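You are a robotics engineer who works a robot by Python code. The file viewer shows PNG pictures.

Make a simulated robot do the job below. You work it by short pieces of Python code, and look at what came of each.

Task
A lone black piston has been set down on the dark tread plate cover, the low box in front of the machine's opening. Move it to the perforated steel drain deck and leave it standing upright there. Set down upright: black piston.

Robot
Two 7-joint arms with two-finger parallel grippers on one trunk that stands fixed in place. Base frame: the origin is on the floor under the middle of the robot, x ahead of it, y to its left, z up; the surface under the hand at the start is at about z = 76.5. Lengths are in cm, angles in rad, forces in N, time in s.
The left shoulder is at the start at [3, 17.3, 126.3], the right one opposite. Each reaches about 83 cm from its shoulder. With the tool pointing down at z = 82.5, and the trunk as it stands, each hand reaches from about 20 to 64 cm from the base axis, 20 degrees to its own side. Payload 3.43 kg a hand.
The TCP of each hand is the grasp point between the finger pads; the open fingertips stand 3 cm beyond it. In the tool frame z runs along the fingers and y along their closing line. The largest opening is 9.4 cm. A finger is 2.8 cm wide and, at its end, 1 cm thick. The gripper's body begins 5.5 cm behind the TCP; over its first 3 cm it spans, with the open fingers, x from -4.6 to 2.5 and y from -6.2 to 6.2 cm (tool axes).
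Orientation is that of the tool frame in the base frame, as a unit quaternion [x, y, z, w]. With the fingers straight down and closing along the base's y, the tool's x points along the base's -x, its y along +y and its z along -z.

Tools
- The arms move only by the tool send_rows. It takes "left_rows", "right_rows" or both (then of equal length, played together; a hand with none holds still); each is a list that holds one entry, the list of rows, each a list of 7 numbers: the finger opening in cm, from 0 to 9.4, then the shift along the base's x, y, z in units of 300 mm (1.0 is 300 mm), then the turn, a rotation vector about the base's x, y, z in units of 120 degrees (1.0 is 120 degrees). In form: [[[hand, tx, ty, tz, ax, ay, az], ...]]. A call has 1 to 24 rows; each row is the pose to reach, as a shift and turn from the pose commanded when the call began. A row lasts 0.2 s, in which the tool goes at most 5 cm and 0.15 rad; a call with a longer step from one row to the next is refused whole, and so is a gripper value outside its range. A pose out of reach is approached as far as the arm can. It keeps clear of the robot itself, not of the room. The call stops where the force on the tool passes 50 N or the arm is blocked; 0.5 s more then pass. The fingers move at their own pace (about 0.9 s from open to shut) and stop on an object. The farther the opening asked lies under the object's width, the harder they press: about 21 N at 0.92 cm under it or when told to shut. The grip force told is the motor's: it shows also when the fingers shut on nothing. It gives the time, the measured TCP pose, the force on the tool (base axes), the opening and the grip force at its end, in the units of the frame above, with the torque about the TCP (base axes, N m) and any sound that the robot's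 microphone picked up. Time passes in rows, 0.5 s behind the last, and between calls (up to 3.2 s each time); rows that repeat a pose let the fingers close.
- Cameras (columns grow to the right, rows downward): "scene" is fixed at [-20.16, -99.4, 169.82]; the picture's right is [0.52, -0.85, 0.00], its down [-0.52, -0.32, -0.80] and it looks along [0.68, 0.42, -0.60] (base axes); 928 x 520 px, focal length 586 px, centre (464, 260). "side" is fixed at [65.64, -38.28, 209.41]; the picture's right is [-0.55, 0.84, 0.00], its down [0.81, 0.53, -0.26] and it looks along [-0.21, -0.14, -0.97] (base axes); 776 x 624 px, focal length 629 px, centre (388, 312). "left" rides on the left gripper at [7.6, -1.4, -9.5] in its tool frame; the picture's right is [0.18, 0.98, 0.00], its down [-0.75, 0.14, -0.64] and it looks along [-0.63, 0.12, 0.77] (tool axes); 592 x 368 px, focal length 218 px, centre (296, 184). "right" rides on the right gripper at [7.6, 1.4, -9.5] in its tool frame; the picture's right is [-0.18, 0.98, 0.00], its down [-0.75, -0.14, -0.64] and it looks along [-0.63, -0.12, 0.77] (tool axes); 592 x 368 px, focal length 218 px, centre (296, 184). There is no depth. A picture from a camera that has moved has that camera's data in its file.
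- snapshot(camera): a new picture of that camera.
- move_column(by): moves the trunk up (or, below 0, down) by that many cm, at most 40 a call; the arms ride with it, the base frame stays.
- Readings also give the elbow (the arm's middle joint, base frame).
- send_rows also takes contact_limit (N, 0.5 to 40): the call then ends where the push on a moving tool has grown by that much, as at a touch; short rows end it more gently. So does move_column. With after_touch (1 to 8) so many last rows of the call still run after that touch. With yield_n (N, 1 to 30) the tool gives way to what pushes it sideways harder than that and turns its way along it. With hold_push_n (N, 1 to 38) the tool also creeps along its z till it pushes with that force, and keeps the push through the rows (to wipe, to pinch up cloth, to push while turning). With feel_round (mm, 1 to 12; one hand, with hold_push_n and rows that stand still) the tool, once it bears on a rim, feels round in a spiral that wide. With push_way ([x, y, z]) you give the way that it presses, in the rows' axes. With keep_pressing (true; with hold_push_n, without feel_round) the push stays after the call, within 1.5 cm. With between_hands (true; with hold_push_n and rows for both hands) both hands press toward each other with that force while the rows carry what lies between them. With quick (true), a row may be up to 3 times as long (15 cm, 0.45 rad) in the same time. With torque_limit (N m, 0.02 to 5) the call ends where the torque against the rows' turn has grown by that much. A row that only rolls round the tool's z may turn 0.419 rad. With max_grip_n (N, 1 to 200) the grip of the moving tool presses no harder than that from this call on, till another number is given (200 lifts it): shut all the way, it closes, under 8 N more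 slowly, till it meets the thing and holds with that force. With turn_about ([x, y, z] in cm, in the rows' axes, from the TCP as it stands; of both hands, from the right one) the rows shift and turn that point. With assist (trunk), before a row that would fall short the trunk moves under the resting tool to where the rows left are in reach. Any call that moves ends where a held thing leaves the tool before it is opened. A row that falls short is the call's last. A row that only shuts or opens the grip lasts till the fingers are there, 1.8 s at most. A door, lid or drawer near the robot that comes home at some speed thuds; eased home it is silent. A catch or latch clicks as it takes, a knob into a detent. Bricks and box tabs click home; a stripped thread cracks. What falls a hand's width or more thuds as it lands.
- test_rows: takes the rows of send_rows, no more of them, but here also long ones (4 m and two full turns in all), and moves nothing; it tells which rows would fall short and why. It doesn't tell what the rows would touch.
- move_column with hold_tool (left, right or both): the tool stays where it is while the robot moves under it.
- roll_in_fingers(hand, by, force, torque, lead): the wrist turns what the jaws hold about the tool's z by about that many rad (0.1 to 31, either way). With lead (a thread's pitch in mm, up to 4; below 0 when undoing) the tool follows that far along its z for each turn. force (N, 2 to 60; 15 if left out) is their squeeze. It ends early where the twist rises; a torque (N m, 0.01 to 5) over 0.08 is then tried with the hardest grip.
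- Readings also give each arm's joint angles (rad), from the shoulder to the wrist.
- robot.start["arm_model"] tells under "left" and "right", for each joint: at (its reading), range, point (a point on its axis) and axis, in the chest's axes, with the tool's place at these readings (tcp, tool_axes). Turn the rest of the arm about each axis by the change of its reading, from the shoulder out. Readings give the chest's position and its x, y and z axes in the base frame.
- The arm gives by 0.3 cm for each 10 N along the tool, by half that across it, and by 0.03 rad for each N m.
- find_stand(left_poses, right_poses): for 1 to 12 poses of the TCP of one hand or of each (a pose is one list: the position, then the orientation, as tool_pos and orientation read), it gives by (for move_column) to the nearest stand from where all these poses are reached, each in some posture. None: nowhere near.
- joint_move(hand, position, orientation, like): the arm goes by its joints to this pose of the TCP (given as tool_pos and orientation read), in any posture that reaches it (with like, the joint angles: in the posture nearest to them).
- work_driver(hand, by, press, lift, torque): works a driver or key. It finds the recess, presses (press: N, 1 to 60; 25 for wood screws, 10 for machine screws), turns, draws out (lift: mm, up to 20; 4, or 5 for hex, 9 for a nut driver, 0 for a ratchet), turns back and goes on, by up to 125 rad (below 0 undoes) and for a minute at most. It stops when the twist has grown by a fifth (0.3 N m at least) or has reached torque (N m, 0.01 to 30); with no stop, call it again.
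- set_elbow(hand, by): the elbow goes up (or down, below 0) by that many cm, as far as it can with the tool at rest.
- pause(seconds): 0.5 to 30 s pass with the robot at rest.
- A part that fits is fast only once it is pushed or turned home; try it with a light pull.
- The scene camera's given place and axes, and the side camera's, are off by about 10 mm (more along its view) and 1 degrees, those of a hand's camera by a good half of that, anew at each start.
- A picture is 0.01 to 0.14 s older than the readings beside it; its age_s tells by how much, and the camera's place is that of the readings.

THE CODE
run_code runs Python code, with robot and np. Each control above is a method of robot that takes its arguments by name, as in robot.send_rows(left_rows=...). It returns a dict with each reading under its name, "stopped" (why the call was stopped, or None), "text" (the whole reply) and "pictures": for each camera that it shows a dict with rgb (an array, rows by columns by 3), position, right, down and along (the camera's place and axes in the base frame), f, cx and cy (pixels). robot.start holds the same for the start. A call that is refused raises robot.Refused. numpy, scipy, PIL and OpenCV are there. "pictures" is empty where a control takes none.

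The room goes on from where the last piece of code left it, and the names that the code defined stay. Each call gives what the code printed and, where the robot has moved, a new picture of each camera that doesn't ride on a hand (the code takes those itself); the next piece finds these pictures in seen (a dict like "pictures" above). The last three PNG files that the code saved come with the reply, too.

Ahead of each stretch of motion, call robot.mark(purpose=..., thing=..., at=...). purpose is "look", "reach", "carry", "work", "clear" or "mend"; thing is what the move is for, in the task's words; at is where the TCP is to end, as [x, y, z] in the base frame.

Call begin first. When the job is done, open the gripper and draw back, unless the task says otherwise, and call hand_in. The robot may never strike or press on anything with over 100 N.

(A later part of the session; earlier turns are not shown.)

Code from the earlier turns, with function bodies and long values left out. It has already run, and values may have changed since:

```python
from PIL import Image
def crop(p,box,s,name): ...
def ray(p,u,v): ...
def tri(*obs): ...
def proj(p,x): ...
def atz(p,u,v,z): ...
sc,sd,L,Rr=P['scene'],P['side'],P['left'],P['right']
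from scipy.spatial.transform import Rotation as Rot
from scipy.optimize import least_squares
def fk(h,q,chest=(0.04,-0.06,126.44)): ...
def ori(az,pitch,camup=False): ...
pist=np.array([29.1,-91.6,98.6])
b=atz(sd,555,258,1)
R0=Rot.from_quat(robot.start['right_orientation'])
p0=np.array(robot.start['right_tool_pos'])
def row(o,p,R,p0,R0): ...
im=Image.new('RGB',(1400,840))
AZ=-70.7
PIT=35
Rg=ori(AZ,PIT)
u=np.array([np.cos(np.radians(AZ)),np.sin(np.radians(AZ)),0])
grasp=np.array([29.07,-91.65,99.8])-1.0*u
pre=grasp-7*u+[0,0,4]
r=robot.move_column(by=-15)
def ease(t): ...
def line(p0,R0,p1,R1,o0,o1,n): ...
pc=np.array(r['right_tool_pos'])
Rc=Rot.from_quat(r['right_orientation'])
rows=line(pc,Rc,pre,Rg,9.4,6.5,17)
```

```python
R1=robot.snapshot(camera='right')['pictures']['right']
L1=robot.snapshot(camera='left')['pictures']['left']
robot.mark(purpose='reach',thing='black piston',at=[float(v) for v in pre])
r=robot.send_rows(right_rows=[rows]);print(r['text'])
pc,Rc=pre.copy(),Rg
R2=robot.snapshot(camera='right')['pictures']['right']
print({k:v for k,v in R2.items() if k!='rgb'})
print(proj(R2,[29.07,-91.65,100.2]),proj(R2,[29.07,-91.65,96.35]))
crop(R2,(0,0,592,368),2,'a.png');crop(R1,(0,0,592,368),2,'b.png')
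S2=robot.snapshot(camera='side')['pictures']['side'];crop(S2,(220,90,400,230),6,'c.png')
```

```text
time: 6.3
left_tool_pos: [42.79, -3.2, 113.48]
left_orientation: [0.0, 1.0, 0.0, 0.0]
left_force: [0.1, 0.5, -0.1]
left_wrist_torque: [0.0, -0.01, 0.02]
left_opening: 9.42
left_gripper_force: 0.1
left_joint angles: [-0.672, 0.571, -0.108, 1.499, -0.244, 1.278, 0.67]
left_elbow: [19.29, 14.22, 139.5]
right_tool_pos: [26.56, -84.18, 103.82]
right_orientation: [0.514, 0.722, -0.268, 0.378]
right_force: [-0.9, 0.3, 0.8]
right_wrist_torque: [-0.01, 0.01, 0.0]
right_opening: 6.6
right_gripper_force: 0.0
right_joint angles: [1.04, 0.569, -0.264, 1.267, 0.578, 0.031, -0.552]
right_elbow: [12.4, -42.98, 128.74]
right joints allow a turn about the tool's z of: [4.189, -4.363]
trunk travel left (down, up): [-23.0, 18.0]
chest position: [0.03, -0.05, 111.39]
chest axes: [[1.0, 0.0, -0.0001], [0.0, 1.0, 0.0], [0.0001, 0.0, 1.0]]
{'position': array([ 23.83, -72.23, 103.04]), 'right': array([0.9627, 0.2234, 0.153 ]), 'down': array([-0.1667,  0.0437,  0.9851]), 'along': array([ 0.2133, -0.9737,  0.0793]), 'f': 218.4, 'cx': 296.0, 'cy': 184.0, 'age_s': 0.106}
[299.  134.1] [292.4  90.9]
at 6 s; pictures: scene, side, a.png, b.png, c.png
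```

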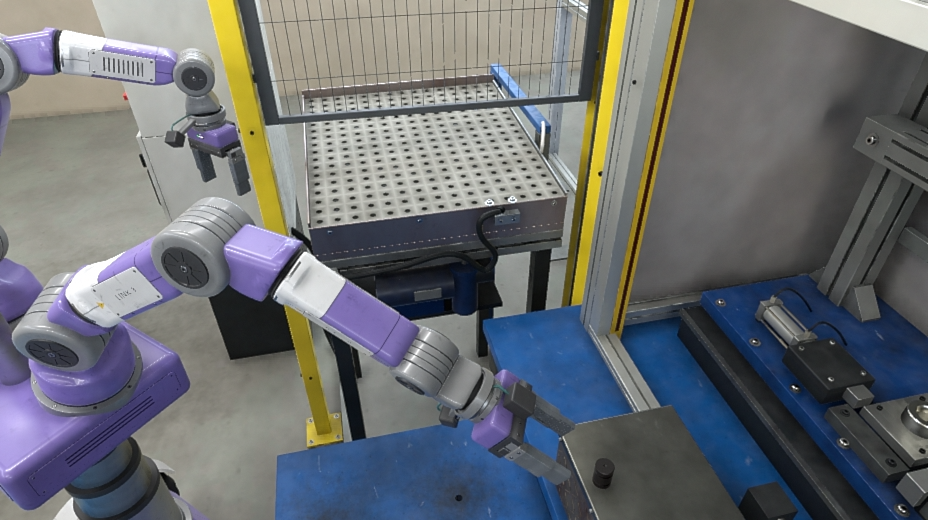

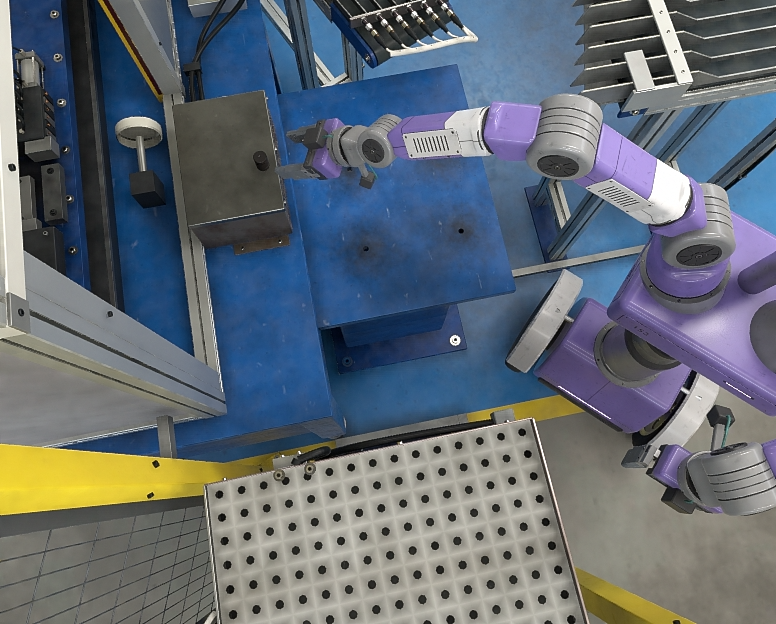

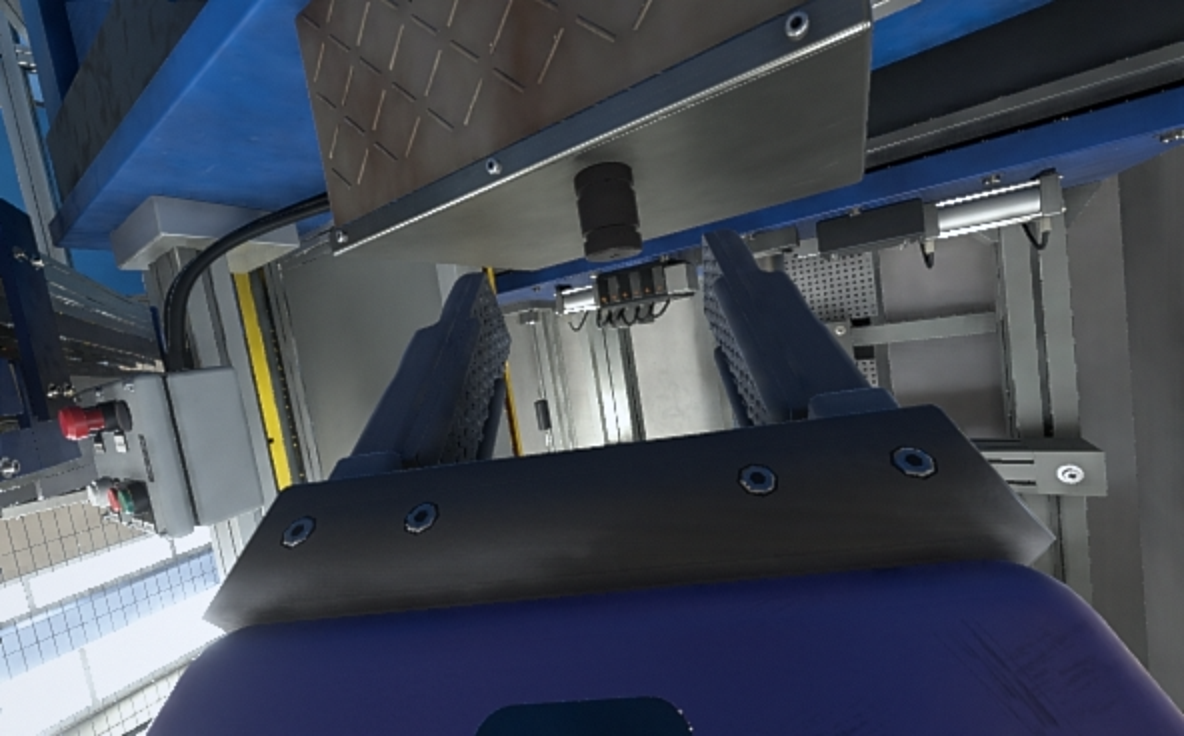

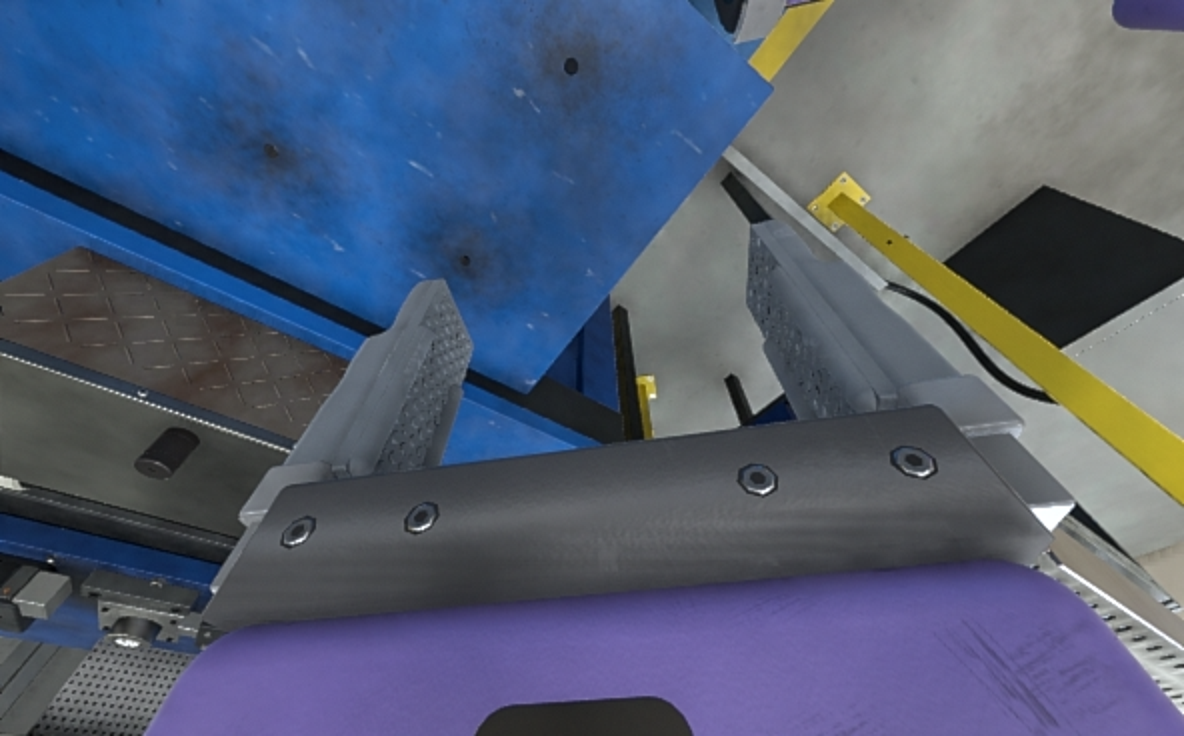

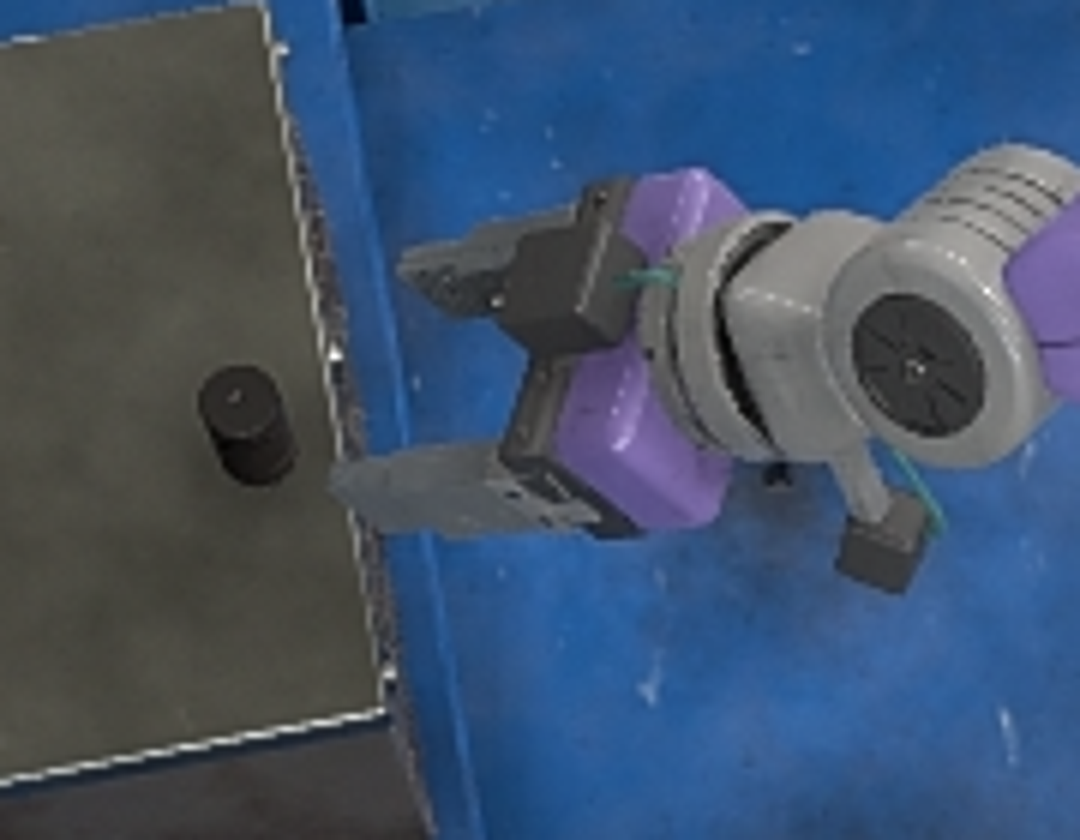

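```python
crop(R2,(220,60,380,180),8,'a.png');crop(R1,(40,180,130,250),12,'b.png')
C2=robot.snapshot(camera='scene')['pictures']['scene'];crop(C2,(500,390,640,520),8,'c.png')
pm=np.array(r['right_tool_pos']);Rm=Rot.from_quat(r['right_orientation'])
for s in (-1,1):
    for x in (-.7,0,.7):
        t=pm+Rm.apply([x,s*3.3,3]);print(s,x,(proj(R2,t)-[220,60])*8,(proj(C2,t)-[500,390])*8,(proj(S2,t)-[220,90])*6)
```

```text
-1 -0.7 [263.2 863.2] [556.  626.4] [410.4 306. ]
-1 0 [238.4 797.6] [527.2 642.4] [425.4 318.6]
-1 0.7 [212. 728.] [499.2 657.6] [439.8 330.6]
1 -0.7 [1020.   744.8] [584.8 293.6] [349.8 490.8]
1 0 [1016.8  672. ] [557.6 310.4] [365.4 502.2]
1 0.7 [1013.6  594.4] [531.2 327.2] [380.4 513.6]
at 6 s; pictures: a.png, b.png, c.png
```

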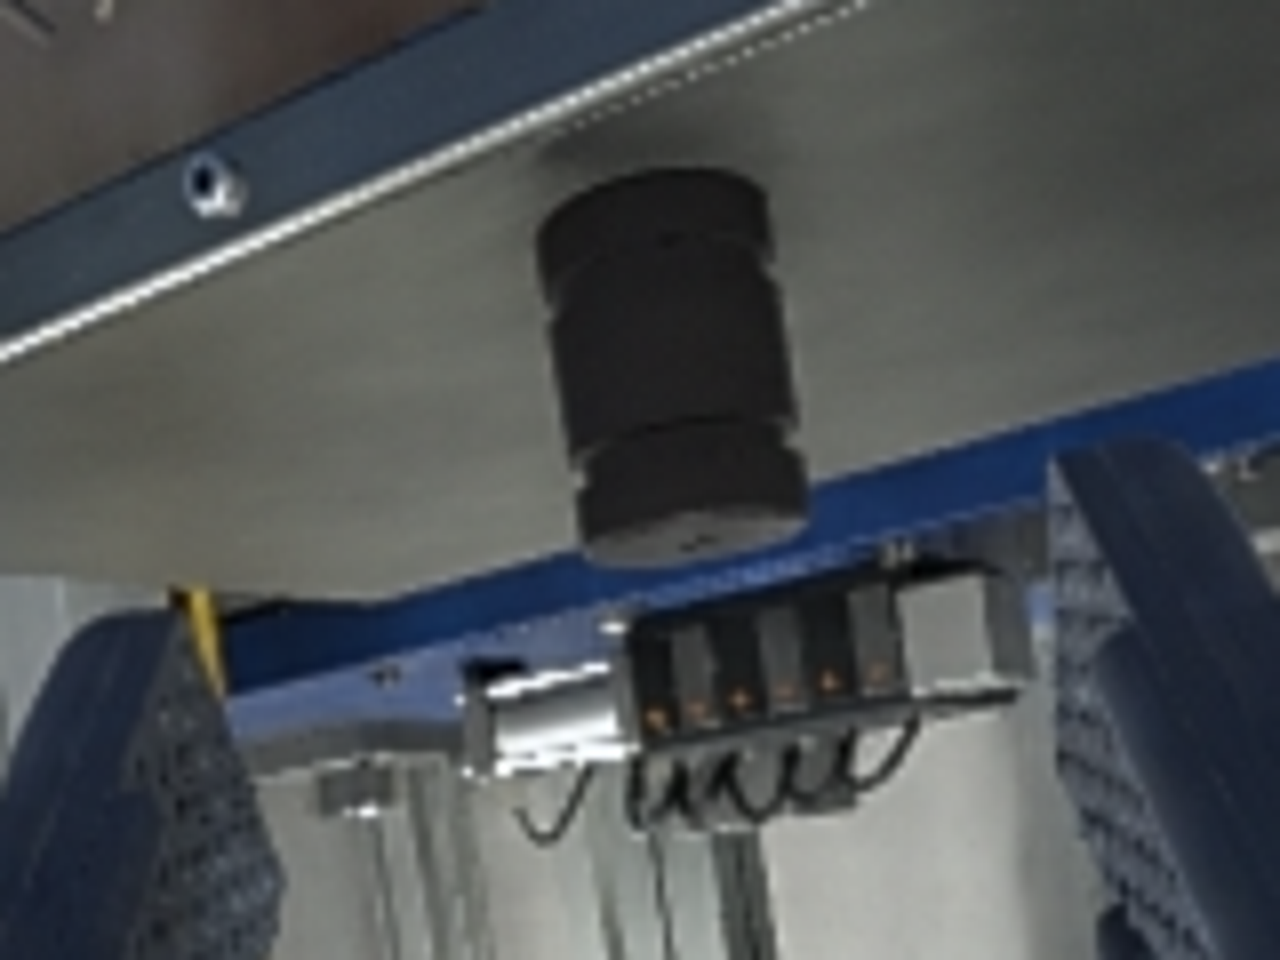

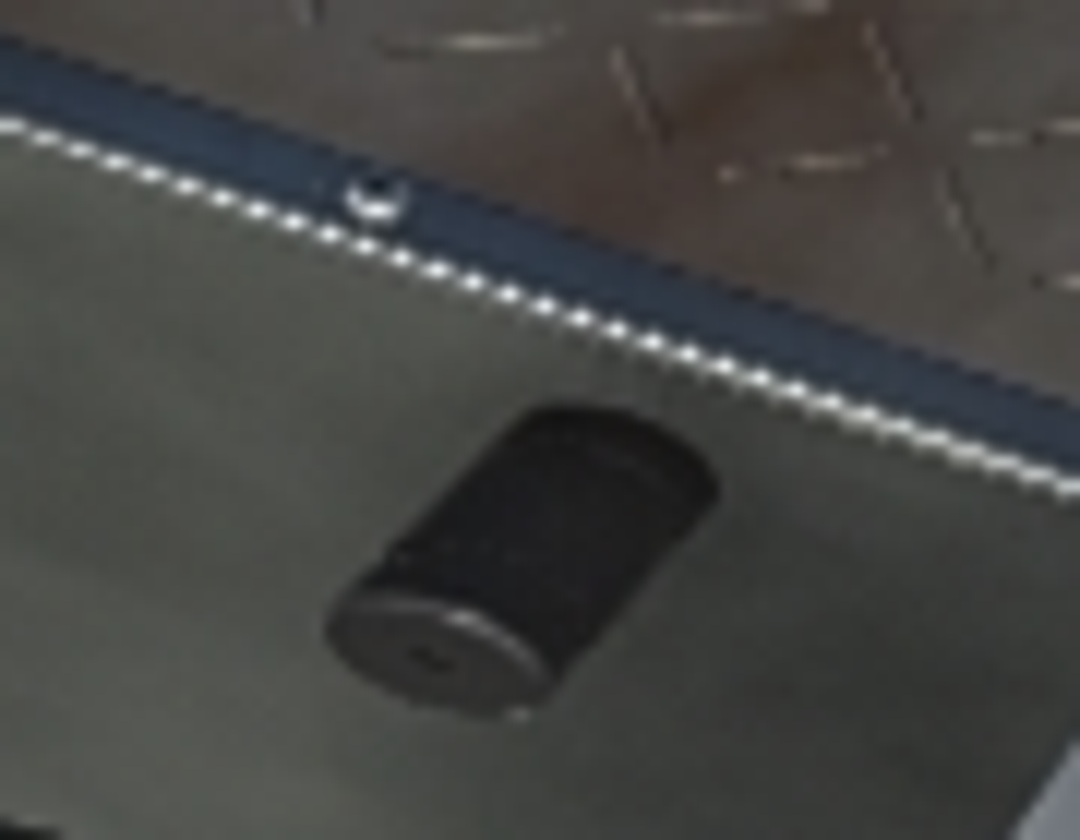

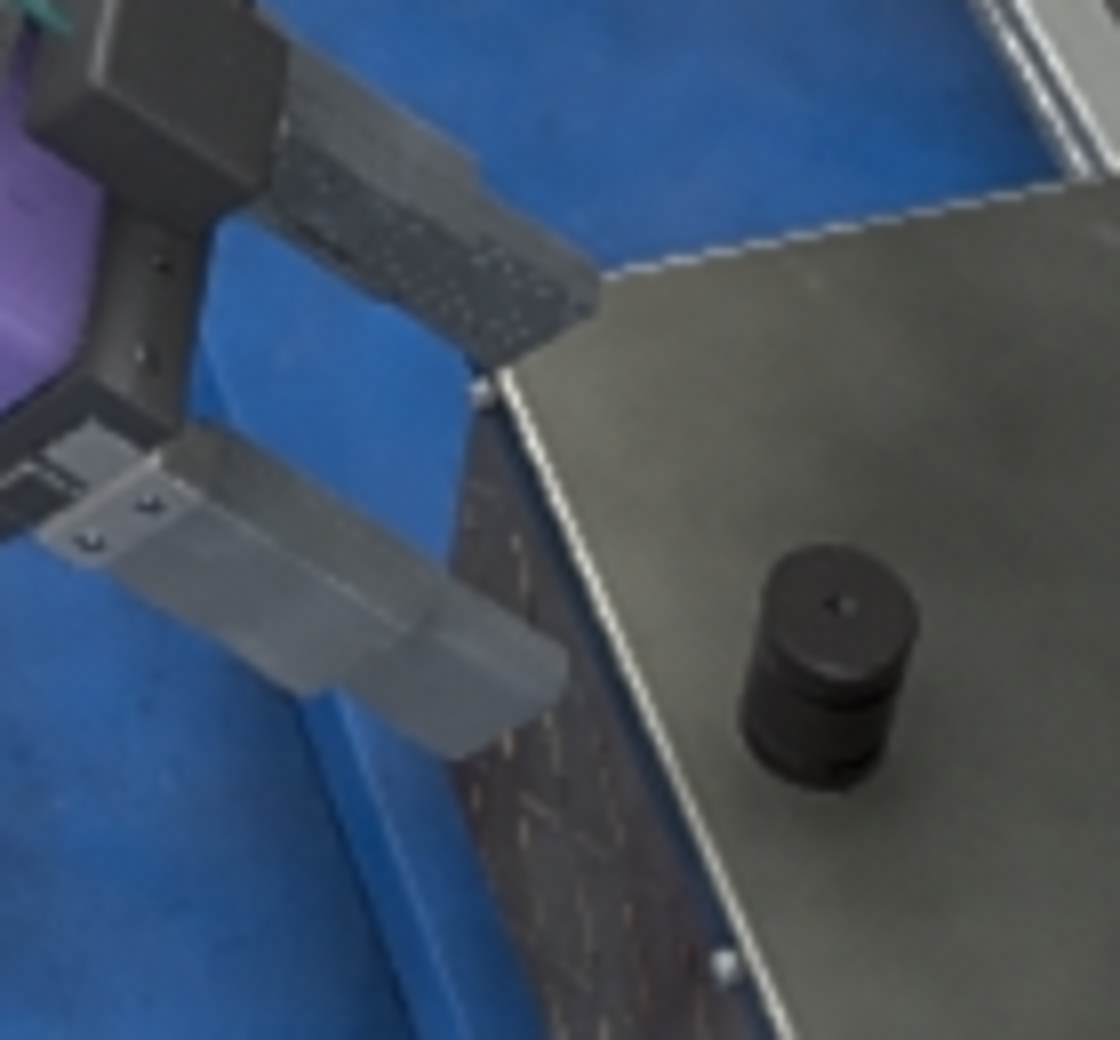

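```python
V={'sc':(sc,'sc'),'sd':(sd,'sd'),'R0':(Rr,'R'),'R1':(R1,'R'),'R2':(R2,'R'),'L0':(L,'L')}
OBS={
'top':[('sc',500+840/8,390+607/8),('sd',200+416/7,110+326/7),('R0',80+447/9,130+428/9),('R1',40+438/12,180+656/12),('R2',220+694/8,60+540/8)],
'bolt':[('sc',500+726/8,390+966/8),('sd',200+531/7,110+274/7),('R0',80+406/9,130+176/9),('R1',40+377/12,180+194/12),('R2',220+212/8,60+186/8)],
'bolt2':[('sc',500+484/8,390+395/8),('sd',200+595/7,110+647/7),('R2',397.5,12.5)],
'cornerNL':[('sc',540+117/6,400+167/6),('sd',200+588/7,110+690/7),('R2',435.5,12)],
'cornerFL':[('sc',540+789/6,400+34/6),('sd',188,226),('R2',431.5,90)],
'cornerNR':[('sd',220+264/6,90+6/6),('R2',167,127),('R0',45,118)],
'h1':[('sc',458.5,497.5),('sd',366.5,249),('R0',244,106.5),('R1',232.5,130)],
'h2':[('sd',461,231),('R0',287,26),('R1',285.5,33)],
'h3':[('sd',349.5,169),('R0',168.5,60),('R1',135.5,75)],
'tc':[('sc',277,456),('sd',514,291),('R1',387,44.5)],
'd1':[('sd',180+1026/3,380+157/3),('L0',144,79),('sc',260+180/3,40+545/3)],
'd2':[('sd',180+962/3,380+170/3),('L0',130,94),('sc',260+233/3,40+538/3)],
'd3':[('sd',180+899/3,380+183/3),('L0',116.5,108.5),('sc',260+286/3,40+532/3)],
'd6':[('sd',180+707/3,380+222/3),('L0',82,145.3),('sc',260+441/3,40+512/3)],
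'd15':[('sd',180+118/3,380+343/3),('L0',13.7,218.5),('sc',260+884/3,40+457/3)],
}
# known tool points: (view, tool pos, tool rot, opening, side, xsign, u, v)
FT=[('R2',pm,Rm,6.6,-1,1,220+175/8,60+612/8),('R2',pm,Rm,6.6,-1,-1,220+283/8,60+885/8),('R2',pm,Rm,6.6,1,1,220+1052/8,60+455/8),('R2',pm,Rm,6.6,1,-1,220+1058/8,60+765/8),
('sc',pm,Rm,6.6,1,-1,500+597/8,390+312/8),('sc',pm,Rm,6.6,1,1,500+490/8,390+370/8),
('sd',pm,Rm,6.6,-1,-1,220+400/6,90+275/6),('sd',pm,Rm,6.6,-1,1,220+450/6,90+317/6)]
p1=np.array([14.72,-52.54,112.48])
FT+=[('R1',p1,R0,9.37,-1,1,221.5,139.5),('R1',p1,R0,9.37,-1,-1,237,173.5),('R1',p1,R0,9.37,1,1,375,112),('R1',p1,R0,9.37,1,-1,373.5,151)]
def adj(p,e):
    B=np.c_[p['right'],p['down'],p['along']];B2=B@Rot.from_rotvec(e[3:]).as_matrix()
    q=dict(p);q['position']=p['position']+B@e[:3];q['right'],q['down'],q['along']=B2.T;return q
def pr(p,x):
    d=np.array(x,float)-p['position'];z=d@p['along']
    return np.array([p['cx']+p['f']*(d@p['right'])/z,p['cy']+p['f']*(d@p['down'])/z])
def bundle():
    cams=['sc','sd','R','L'];names=list(OBS)
    X0=[tri(*[(V[v][0],a,b) for v,a,b in OBS[n]])[0] for n in names]
    def res(x):
        E={c:x[6*i:6*i+6] for i,c in enumerate(cams)};g=x[24:27];X=x[27:].reshape(-1,3)
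        A={v:adj(p,E[c]) for v,(p,c) in V.items()};o=[]
        for c in cams:
            k=1 if c in('sc','sd') else .55
            o+=list(E[c]/(k*np.array([.7,.7,1.2,.012,.012,.012])))
        o+=list(g/[.2,.1,.15])
        for n,xx in zip(names,X):
            for v,a,b in OBS[n]: o+=list((pr(A[v],xx)-[a,b])/.7)
        for v,p,R,op,s,xs,a,b in FT:
            o+=list((pr(A[v],p+R.apply([xs*(1.3+g[0]),s*(op/2+g[1]),3+g[2]]))-[a,b])/1.3)
        return np.array(o)
    s=least_squares(res,np.r_[np.zeros(27),np.ravel(X0)],loss='soft_l1')
    E={c:s.x[6*i:6*i+6] for i,c in enumerate(cams)}
    print('rms',np.sqrt(np.mean(s.fun**2)),np.abs(s.fun).max(),s.x[24:27].round(2))
    for c in cams: print(c,E[c][:3].round(2),np.degrees(E[c][3:]).round(2))
    X=dict(zip(names,s.x[27:].reshape(-1,3)))
    for n in names: print(n,X[n].round(2))
    return E,X
E,X=bundle()
A2=adj(R2,E['R'])
for h in (3.6,3.8,4.0,4.2): print(h,(pr(A2,X['top']-[0,0,h])-[220,60])*8)
print('dia',232/8/218.4*((X['top']-A2['position'])@A2['along']))
```

```text
rms 0.5890818299745348 2.0120910442860156 [ 0.07  0.1  -0.04]
sc [ 0.22 -0.41 -0.74] [ 0.16 -0.26 -0.48]
sd [ 0.21 -0.   -1.01] [-0.23  0.1  -0.49]
R [-0.25  0.43  0.35] [0.02 0.46 0.07]
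L [0.06 0.17 0.47] [-0.17 -0.07  0.04]
top [ 29.63 -91.43 100.19]
bolt [ 25.07 -91.82  95.92]
bolt2 [ 33.35 -83.56  95.86]
cornerNL [ 34.84 -82.61  96.49]
cornerFL [ 48.04 -95.89  96.6 ]
cornerNR [  15.78 -101.58   96.54]
h1 [ 26.95 -69.32  76.44]
h2 [ 11.35 -53.79  76.54]
h3 [ 12.72 -83.68  76.26]
tc [ 16.36 -36.15  75.73]
d1 [ 47.58 -23.31 105.95]
d2 [ 50.08 -25.8  105.93]
d3 [ 52.6  -28.31 105.99]
d6 [ 60.13 -35.82 106.17]
d15 [ 82.75 -58.34 106.29]
3.6 [644.33215867 206.28550866]
3.8 [641.54928826 187.56859816]
4.0 [638.7617283  168.82014696]
4.2 [635.96946694 150.04007526]
dia 2.5716713568499303
at 6 s; pictures: none, as the robot has not moved
```

```python
grasp=np.array([29.63,-91.43,100.0])-1.2*u
rows=line(pc,Rc,grasp,Rg,6.5,5.0,7)
t=robot.test_rows(right_rows=[rows])['text'];print(t)
assert 'every row is in reach' in t
robot.mark(purpose='reach',thing='black piston',at=[float(v) for v in grasp])
r=robot.send_rows(right_rows=[rows]);print(grasp);print(r['text'])
pc=grasp.copy()
R3=robot.snapshot(camera='right')['pictures']['right'];crop(R3,(170,70,430,260),5,'a.png')
C3=robot.snapshot(camera='scene')['pictures']['scene'];crop(C3,(520,400,660,520),7,'b.png')
S3=robot.snapshot(camera='side')['pictures']['side'];crop(S3,(220,110,360,220),7,'c.png')
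```

```text
every row is in reach
[ 29.23338273 -90.29743886 100.        ]
time: 8.1
left_tool_pos: [42.77, -3.19, 113.48]
left_orientation: [0.0, 1.0, 0.0, 0.0]
left_force: [-0.3, 0.0, 0.2]
left_wrist_torque: [-0.02, 0.0, 0.04]
left_opening: 9.42
left_gripper_force: 0.1
left_joint angles: [-0.672, 0.571, -0.108, 1.499, -0.244, 1.278, 0.67]
left_elbow: [19.29, 14.22, 139.5]
right_tool_pos: [29.42, -90.27, 100.0]
right_orientation: [0.514, 0.724, -0.266, 0.375]
right_force: [1.0, 0.0, -0.6]
right_wrist_torque: [0.01, -0.04, 0.01]
right_opening: 4.99
right_gripper_force: 0.0
right_joint angles: [1.038, 0.949, -0.511, 0.667, 0.602, 0.305, -0.318]
right_elbow: [15.64, -46.36, 117.99]
right joints allow a turn about the tool's z of: [3.491, -3.491]
trunk travel left (down, up): [-23.0, 18.0]
chest position: [0.02, -0.05, 111.39]
chest axes: [[1.0, 0.0, 0.0], [0.0, 1.0, 0.0], [0.0, 0.0, 1.0]]
at 8 s; pictures: scene, side, a.png, b.png, c.png
```

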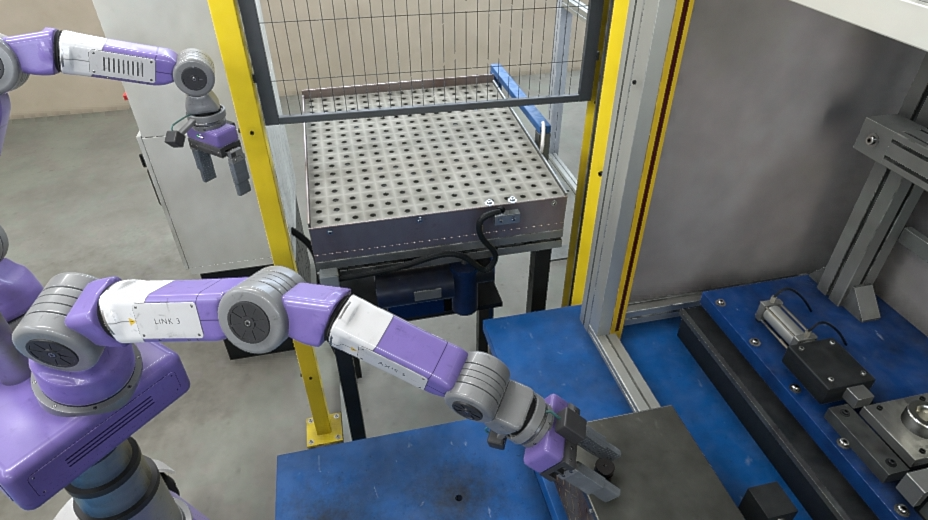

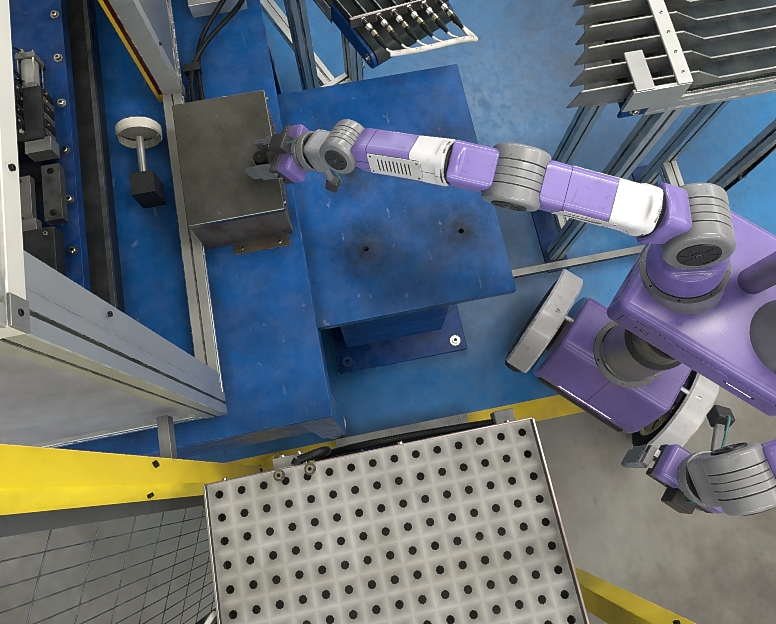

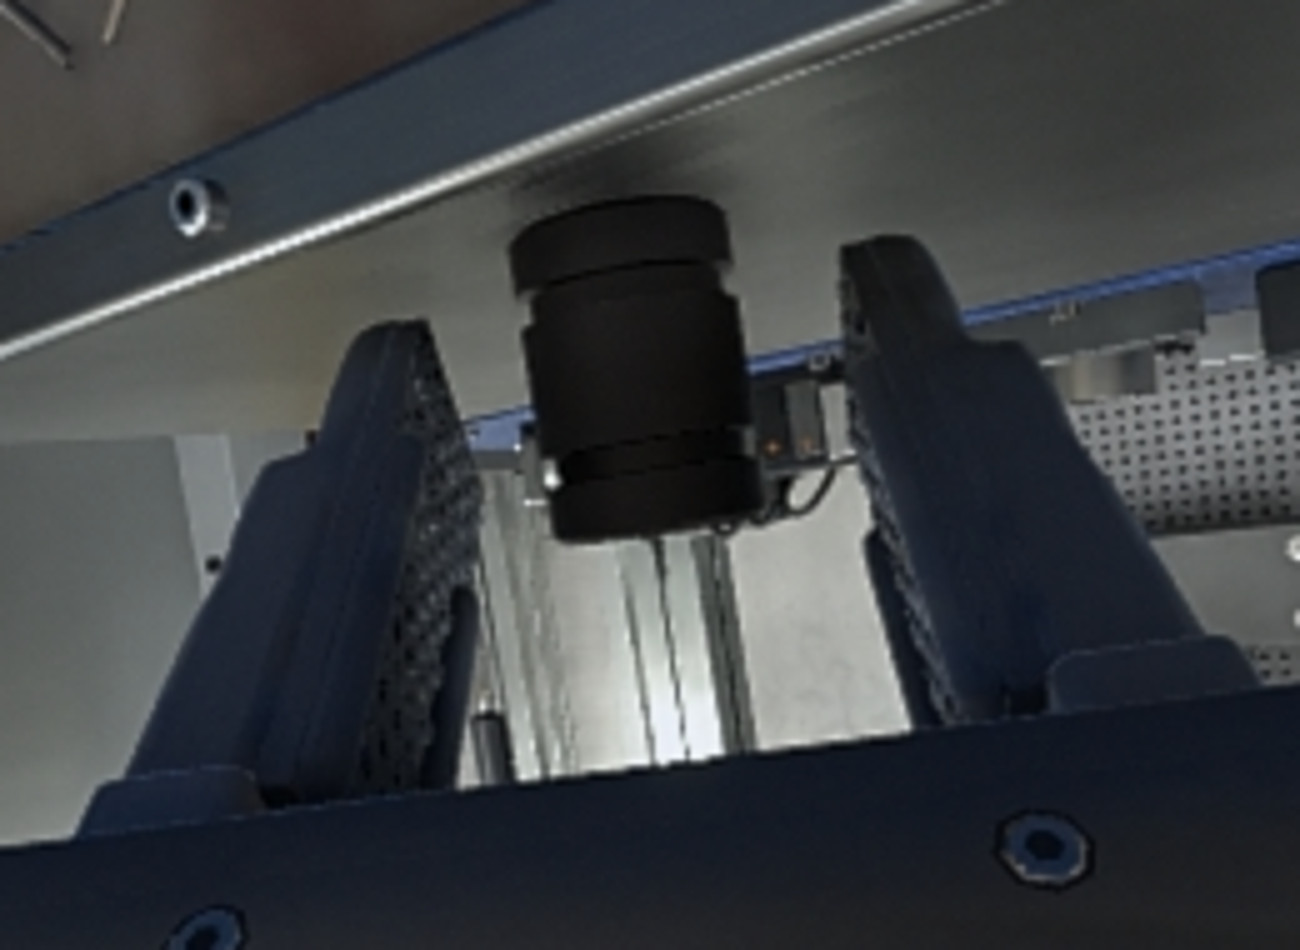

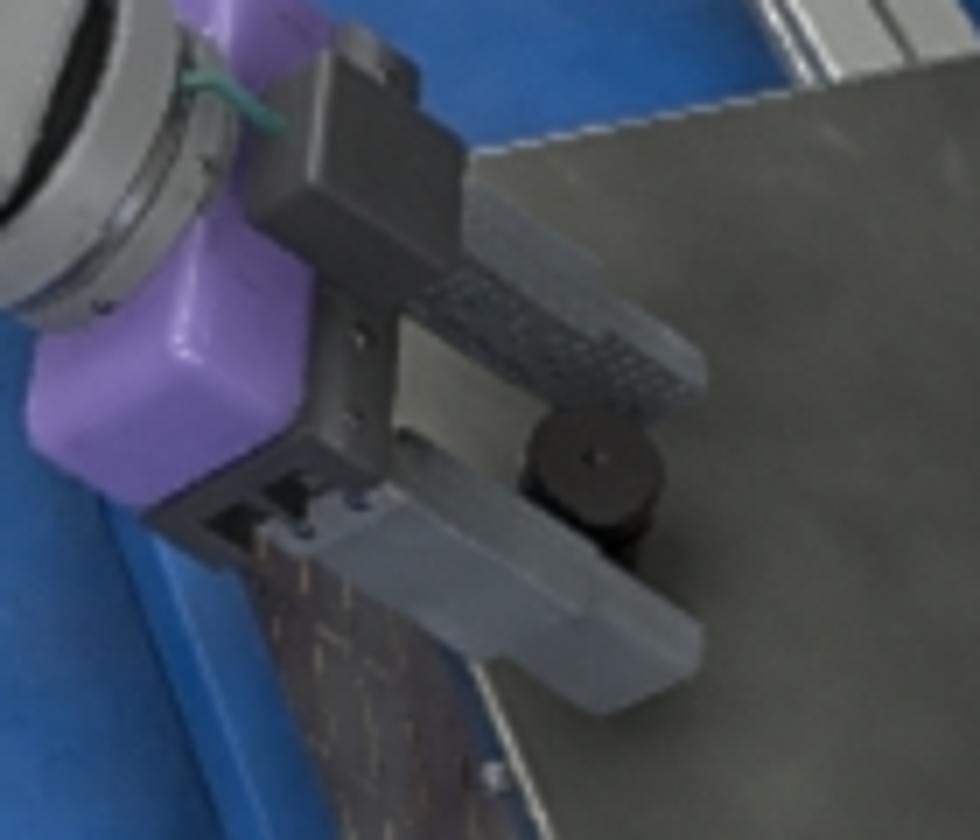

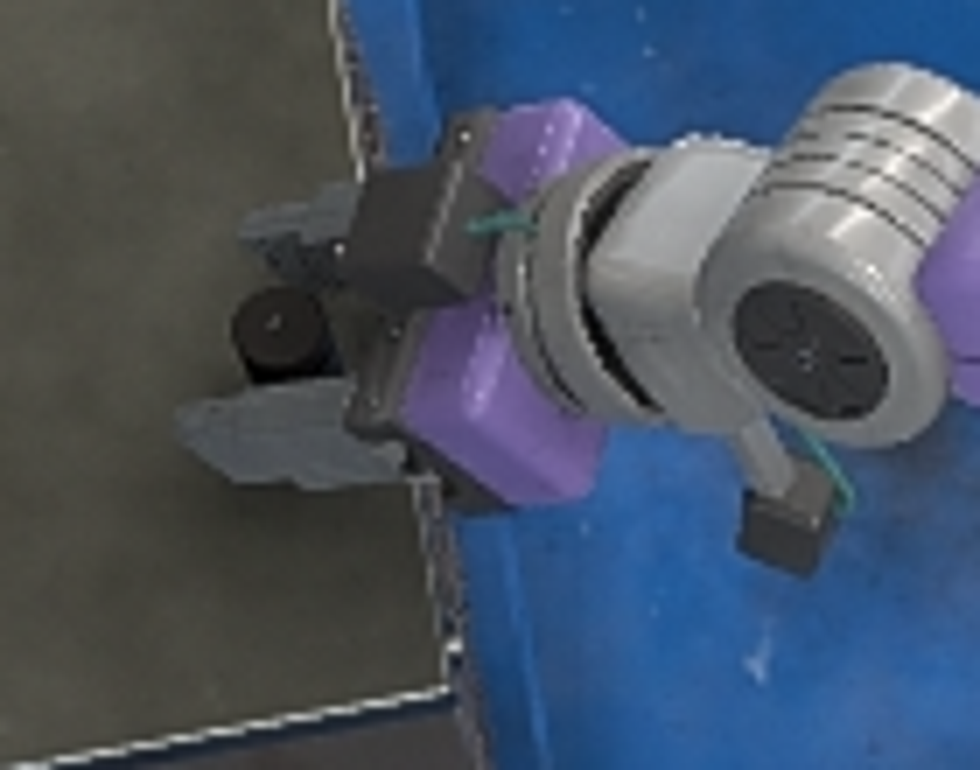

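```python
r=robot.send_rows(right_rows=[[[0,0,0,0,0,0,0]]]);print(r['text'])
rg=r
R4=robot.snapshot(camera='right')['pictures']['right'];crop(R4,(170,70,430,260),5,'a.png')
sdA=adj(sd,E['sd'])
hs=[atz(sdA,180+a/3,380+b/3,106.05) for a,b in [(850,262),(786,275),(866,329),(801,343)]]
spot=np.mean(hs,0);print(hs,spot)
AZ2=10;Rp=ori(AZ2,PIT);u2=np.array([np.cos(np.radians(AZ2)),np.sin(np.radians(AZ2)),0])
place=spot-1.2*u2+[0,0,3.45];above=place+[0,0,2.0]
from math import comb
def bez(C,s): n=len(C)-1;return sum(comb(n,i)*s**i*(1-s)**(n-i)*np.array(c,float) for i,c in enumerate(C))
C=[grasp,grasp-1*u+[0,0,9],[34,-76,116],[54,-46,116],above+[0,0,4],above]
n=24;rows=[];pts=[grasp]
for i in range(1,n+1):
    t=i/n;s=0.75*t+0.25*ease(t);p=bez(C,s);pts.append(p)
    rows.append(row(0,p,ori(AZ+(AZ2-AZ)*ease(s),PIT),pc,Rc))
pts=np.array(pts);print(pts.round(1),np.linalg.norm(np.diff(pts,axis=0),axis=1).round(1))
print(robot.test_rows(right_rows=[rows])['text'])
```

```text
time: 9.3
left_tool_pos: [42.77, -3.19, 113.48]
left_orientation: [0.0, 1.0, 0.0, 0.0]
left_force: [0.6, 0.7, 1.0]
left_mean force: [0.09, 0.14, -0.15]
left_wrist_torque: [0.03, -0.05, 0.01]
left_opening: 9.42
left_gripper_force: 0.1
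left_joint angles: [-0.672, 0.571, -0.108, 1.499, -0.244, 1.278, 0.67]
left_elbow: [19.29, 14.22, 139.5]
right_tool_pos: [29.42, -90.26, 100.01]
right_orientation: [0.514, 0.724, -0.266, 0.375]
right_force: [0.0, 0.5, -0.5]
right_mean force: [-0.1, 0.11, 0.11]
right_wrist_torque: [-0.01, 0.01, 0.01]
right_opening: 2.5
right_gripper_force: 20.7
right_joint angles: [1.038, 0.949, -0.511, 0.668, 0.602, 0.304, -0.319]
right_elbow: [15.64, -46.36, 117.99]
right joints allow a turn about the tool's z of: [3.491, -3.491]
trunk travel left (down, up): [-23.0, 18.0]
chest position: [0.02, -0.05, 111.39]
chest axes: [[1.0, 0.0, 0.0], [0.0, 1.0, 0.0], [0.0, 0.0, 1.0]]
[array([ 57.63, -28.31, 106.05]), array([ 60.11, -30.81, 106.05]), array([ 60.09, -25.77, 106.05]), array([ 62.62, -28.26, 106.05])] [ 60.1125 -28.2875 106.05  ]
[[ 29.2 -90.3 100. ]
 [ 29.2 -90.  101.4]
 [ 29.4 -89.4 102.9]
 [ 29.7 -88.4 104.4]
 [ 30.3 -87.  105.9]
 [ 31.2 -85.1 107.4]
 [ 32.3 -82.8 108.7]
 [ 33.7 -79.9 110. ]
 [ 35.4 -76.7 111.1]
 [ 37.3 -73.  112.1]
 [ 39.4 -68.9 113. ]
 [ 41.7 -64.7 113.7]
 [ 44.  -60.3 114.2]
 [ 46.3 -55.8 114.6]
 [ 48.6 -51.4 114.8]
 [ 50.7 -47.2 114.9]
 [ 52.6 -43.3 114.9]
 [ 54.3 -39.7 114.7]
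 [ 55.7 -36.6 114.5]
 [ 56.8 -34.  114.1]
 [ 57.7 -31.9 113.7]
 [ 58.3 -30.3 113.2]
 [ 58.7 -29.3 112.7]
 [ 58.9 -28.7 112.1]
 [ 58.9 -28.5 111.5]] [1.5 1.6 1.8 2.1 2.5 2.9 3.4 3.9 4.3 4.6 4.9 5.  5.  4.9 4.7 4.4 3.9 3.4
 2.9 2.3 1.7 1.3 0.9 0.6]
every row is in reach
at 9 s; pictures: scene, side, a.png
```

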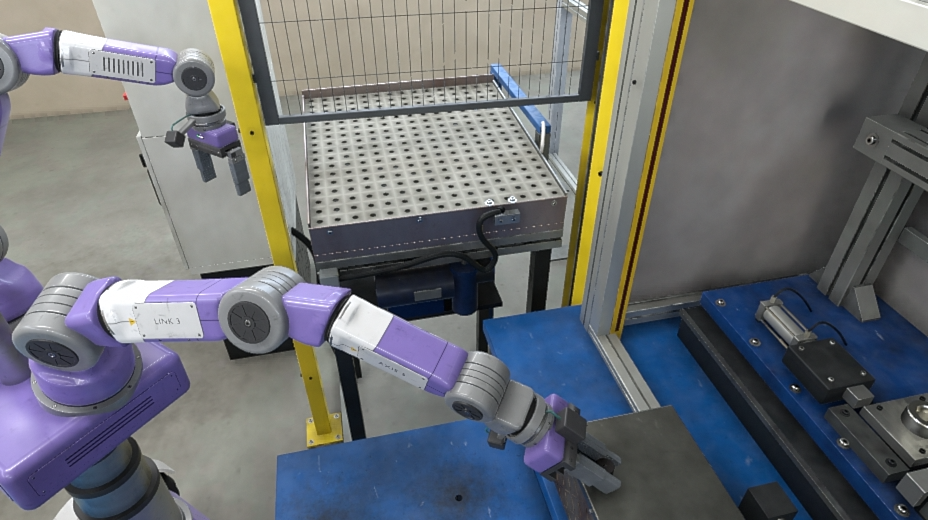

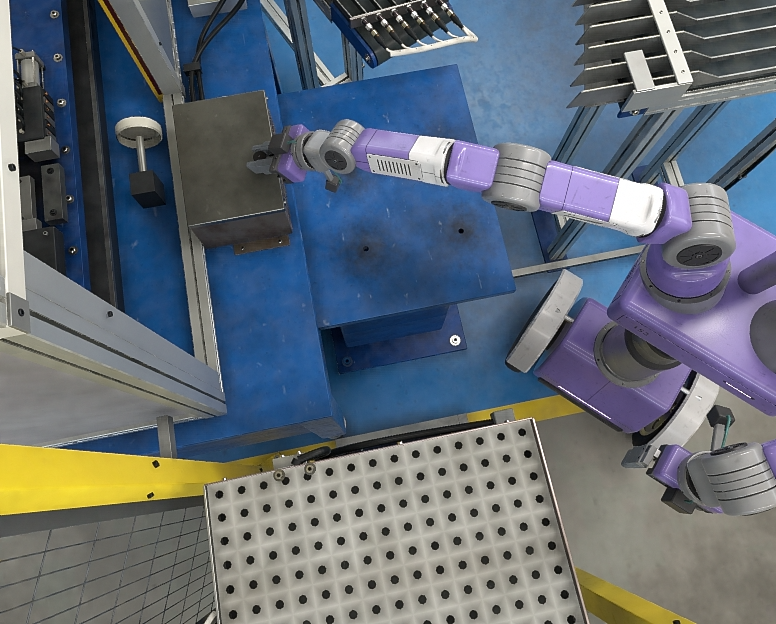

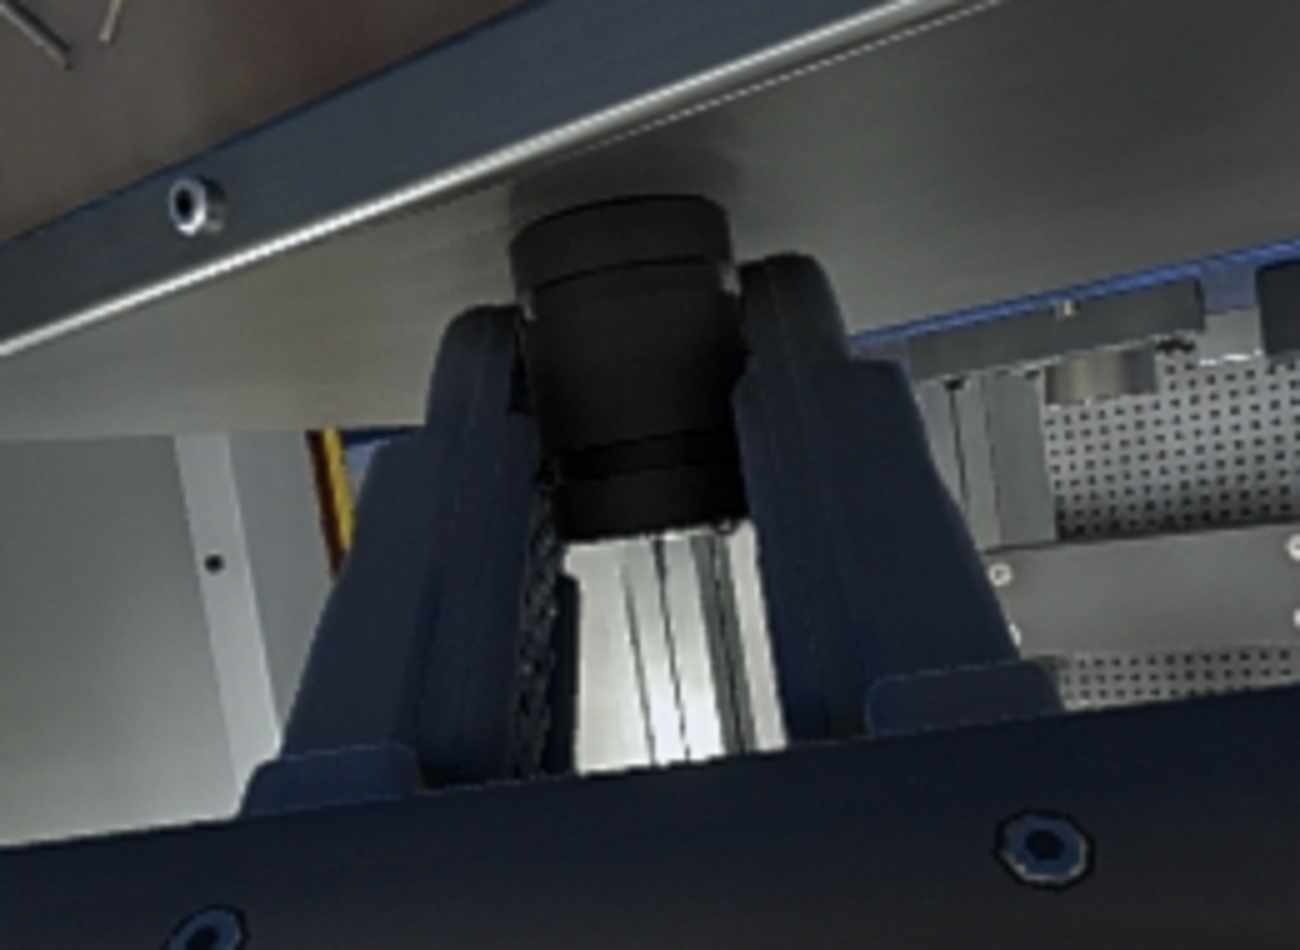

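```python
rows=[];pts=[grasp]
for i in range(1,n+1):
    t=i/n;s=0.85*t+0.15*ease(t);p=bez(C,s);pts.append(p)
    rows.append(row(0,p,ori(AZ+(AZ2-AZ)*ease(s),PIT),pc,Rc))
assert 'every row is in reach' in robot.test_rows(right_rows=[rows])['text']
robot.mark(purpose='carry',thing='black piston',at=[float(v) for v in place])
r=robot.send_rows(right_rows=[rows]);print(above,Rp.as_quat());print(r['text'])
pc,Rc=above.copy(),Rp
R5=robot.snapshot(camera='right')['pictures']['right'];crop(R5,(170,70,430,260),5,'a.png');crop(R5,(0,0,592,368),2,'b.png')
C5=robot.snapshot(camera='scene')['pictures']['scene'];crop(C5,(260,130,430,260),7,'c.png')
print('piston axis',(Rot.from_quat(r['right_orientation'])*Rot.from_quat(rg['right_orientation']).inv()).apply([0,0,1]))
```

```text
[ 58.9307307  -28.49587781 111.5       ] [-0.07730809  0.88363549  0.04024404  0.45999152]
time: 14.4
left_tool_pos: [42.79, -3.22, 113.47]
left_orientation: [0.0, 1.0, 0.0, 0.0]
left_force: [0.2, -0.6, -0.4]
left_wrist_torque: [0.0, 0.01, -0.01]
left_opening: 9.42
left_gripper_force: 0.0
left_joint angles: [-0.672, 0.571, -0.108, 1.499, -0.244, 1.278, 0.67]
left_elbow: [19.29, 14.22, 139.5]
right_tool_pos: [58.96, -28.6, 111.43]
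right_orientation: [-0.079, 0.883, 0.04, 0.461]
right_force: [0.3, 0.6, -1.4]
right_wrist_torque: [0.03, 0.04, 0.04]
right_opening: 2.5
right_gripper_force: 21.1
right_joint angles: [0.525, 0.34, 0.361, 1.831, 0.298, 0.056, -0.89]
right_elbow: [15.69, -32.91, 136.8]
right joints allow a turn about the tool's z of: [4.887, -3.665]
trunk travel left (down, up): [-23.0, 18.0]
chest position: [0.04, -0.08, 111.39]
chest axes: [[1.0, 0.0, -0.0002], [0.0, 1.0, 0.0003], [0.0002, -0.0003, 1.0]]
piston axis [-0.00688266  0.00133688  0.99997542]
at 14 s; pictures: scene, side, a.png, b.png, c.png
```

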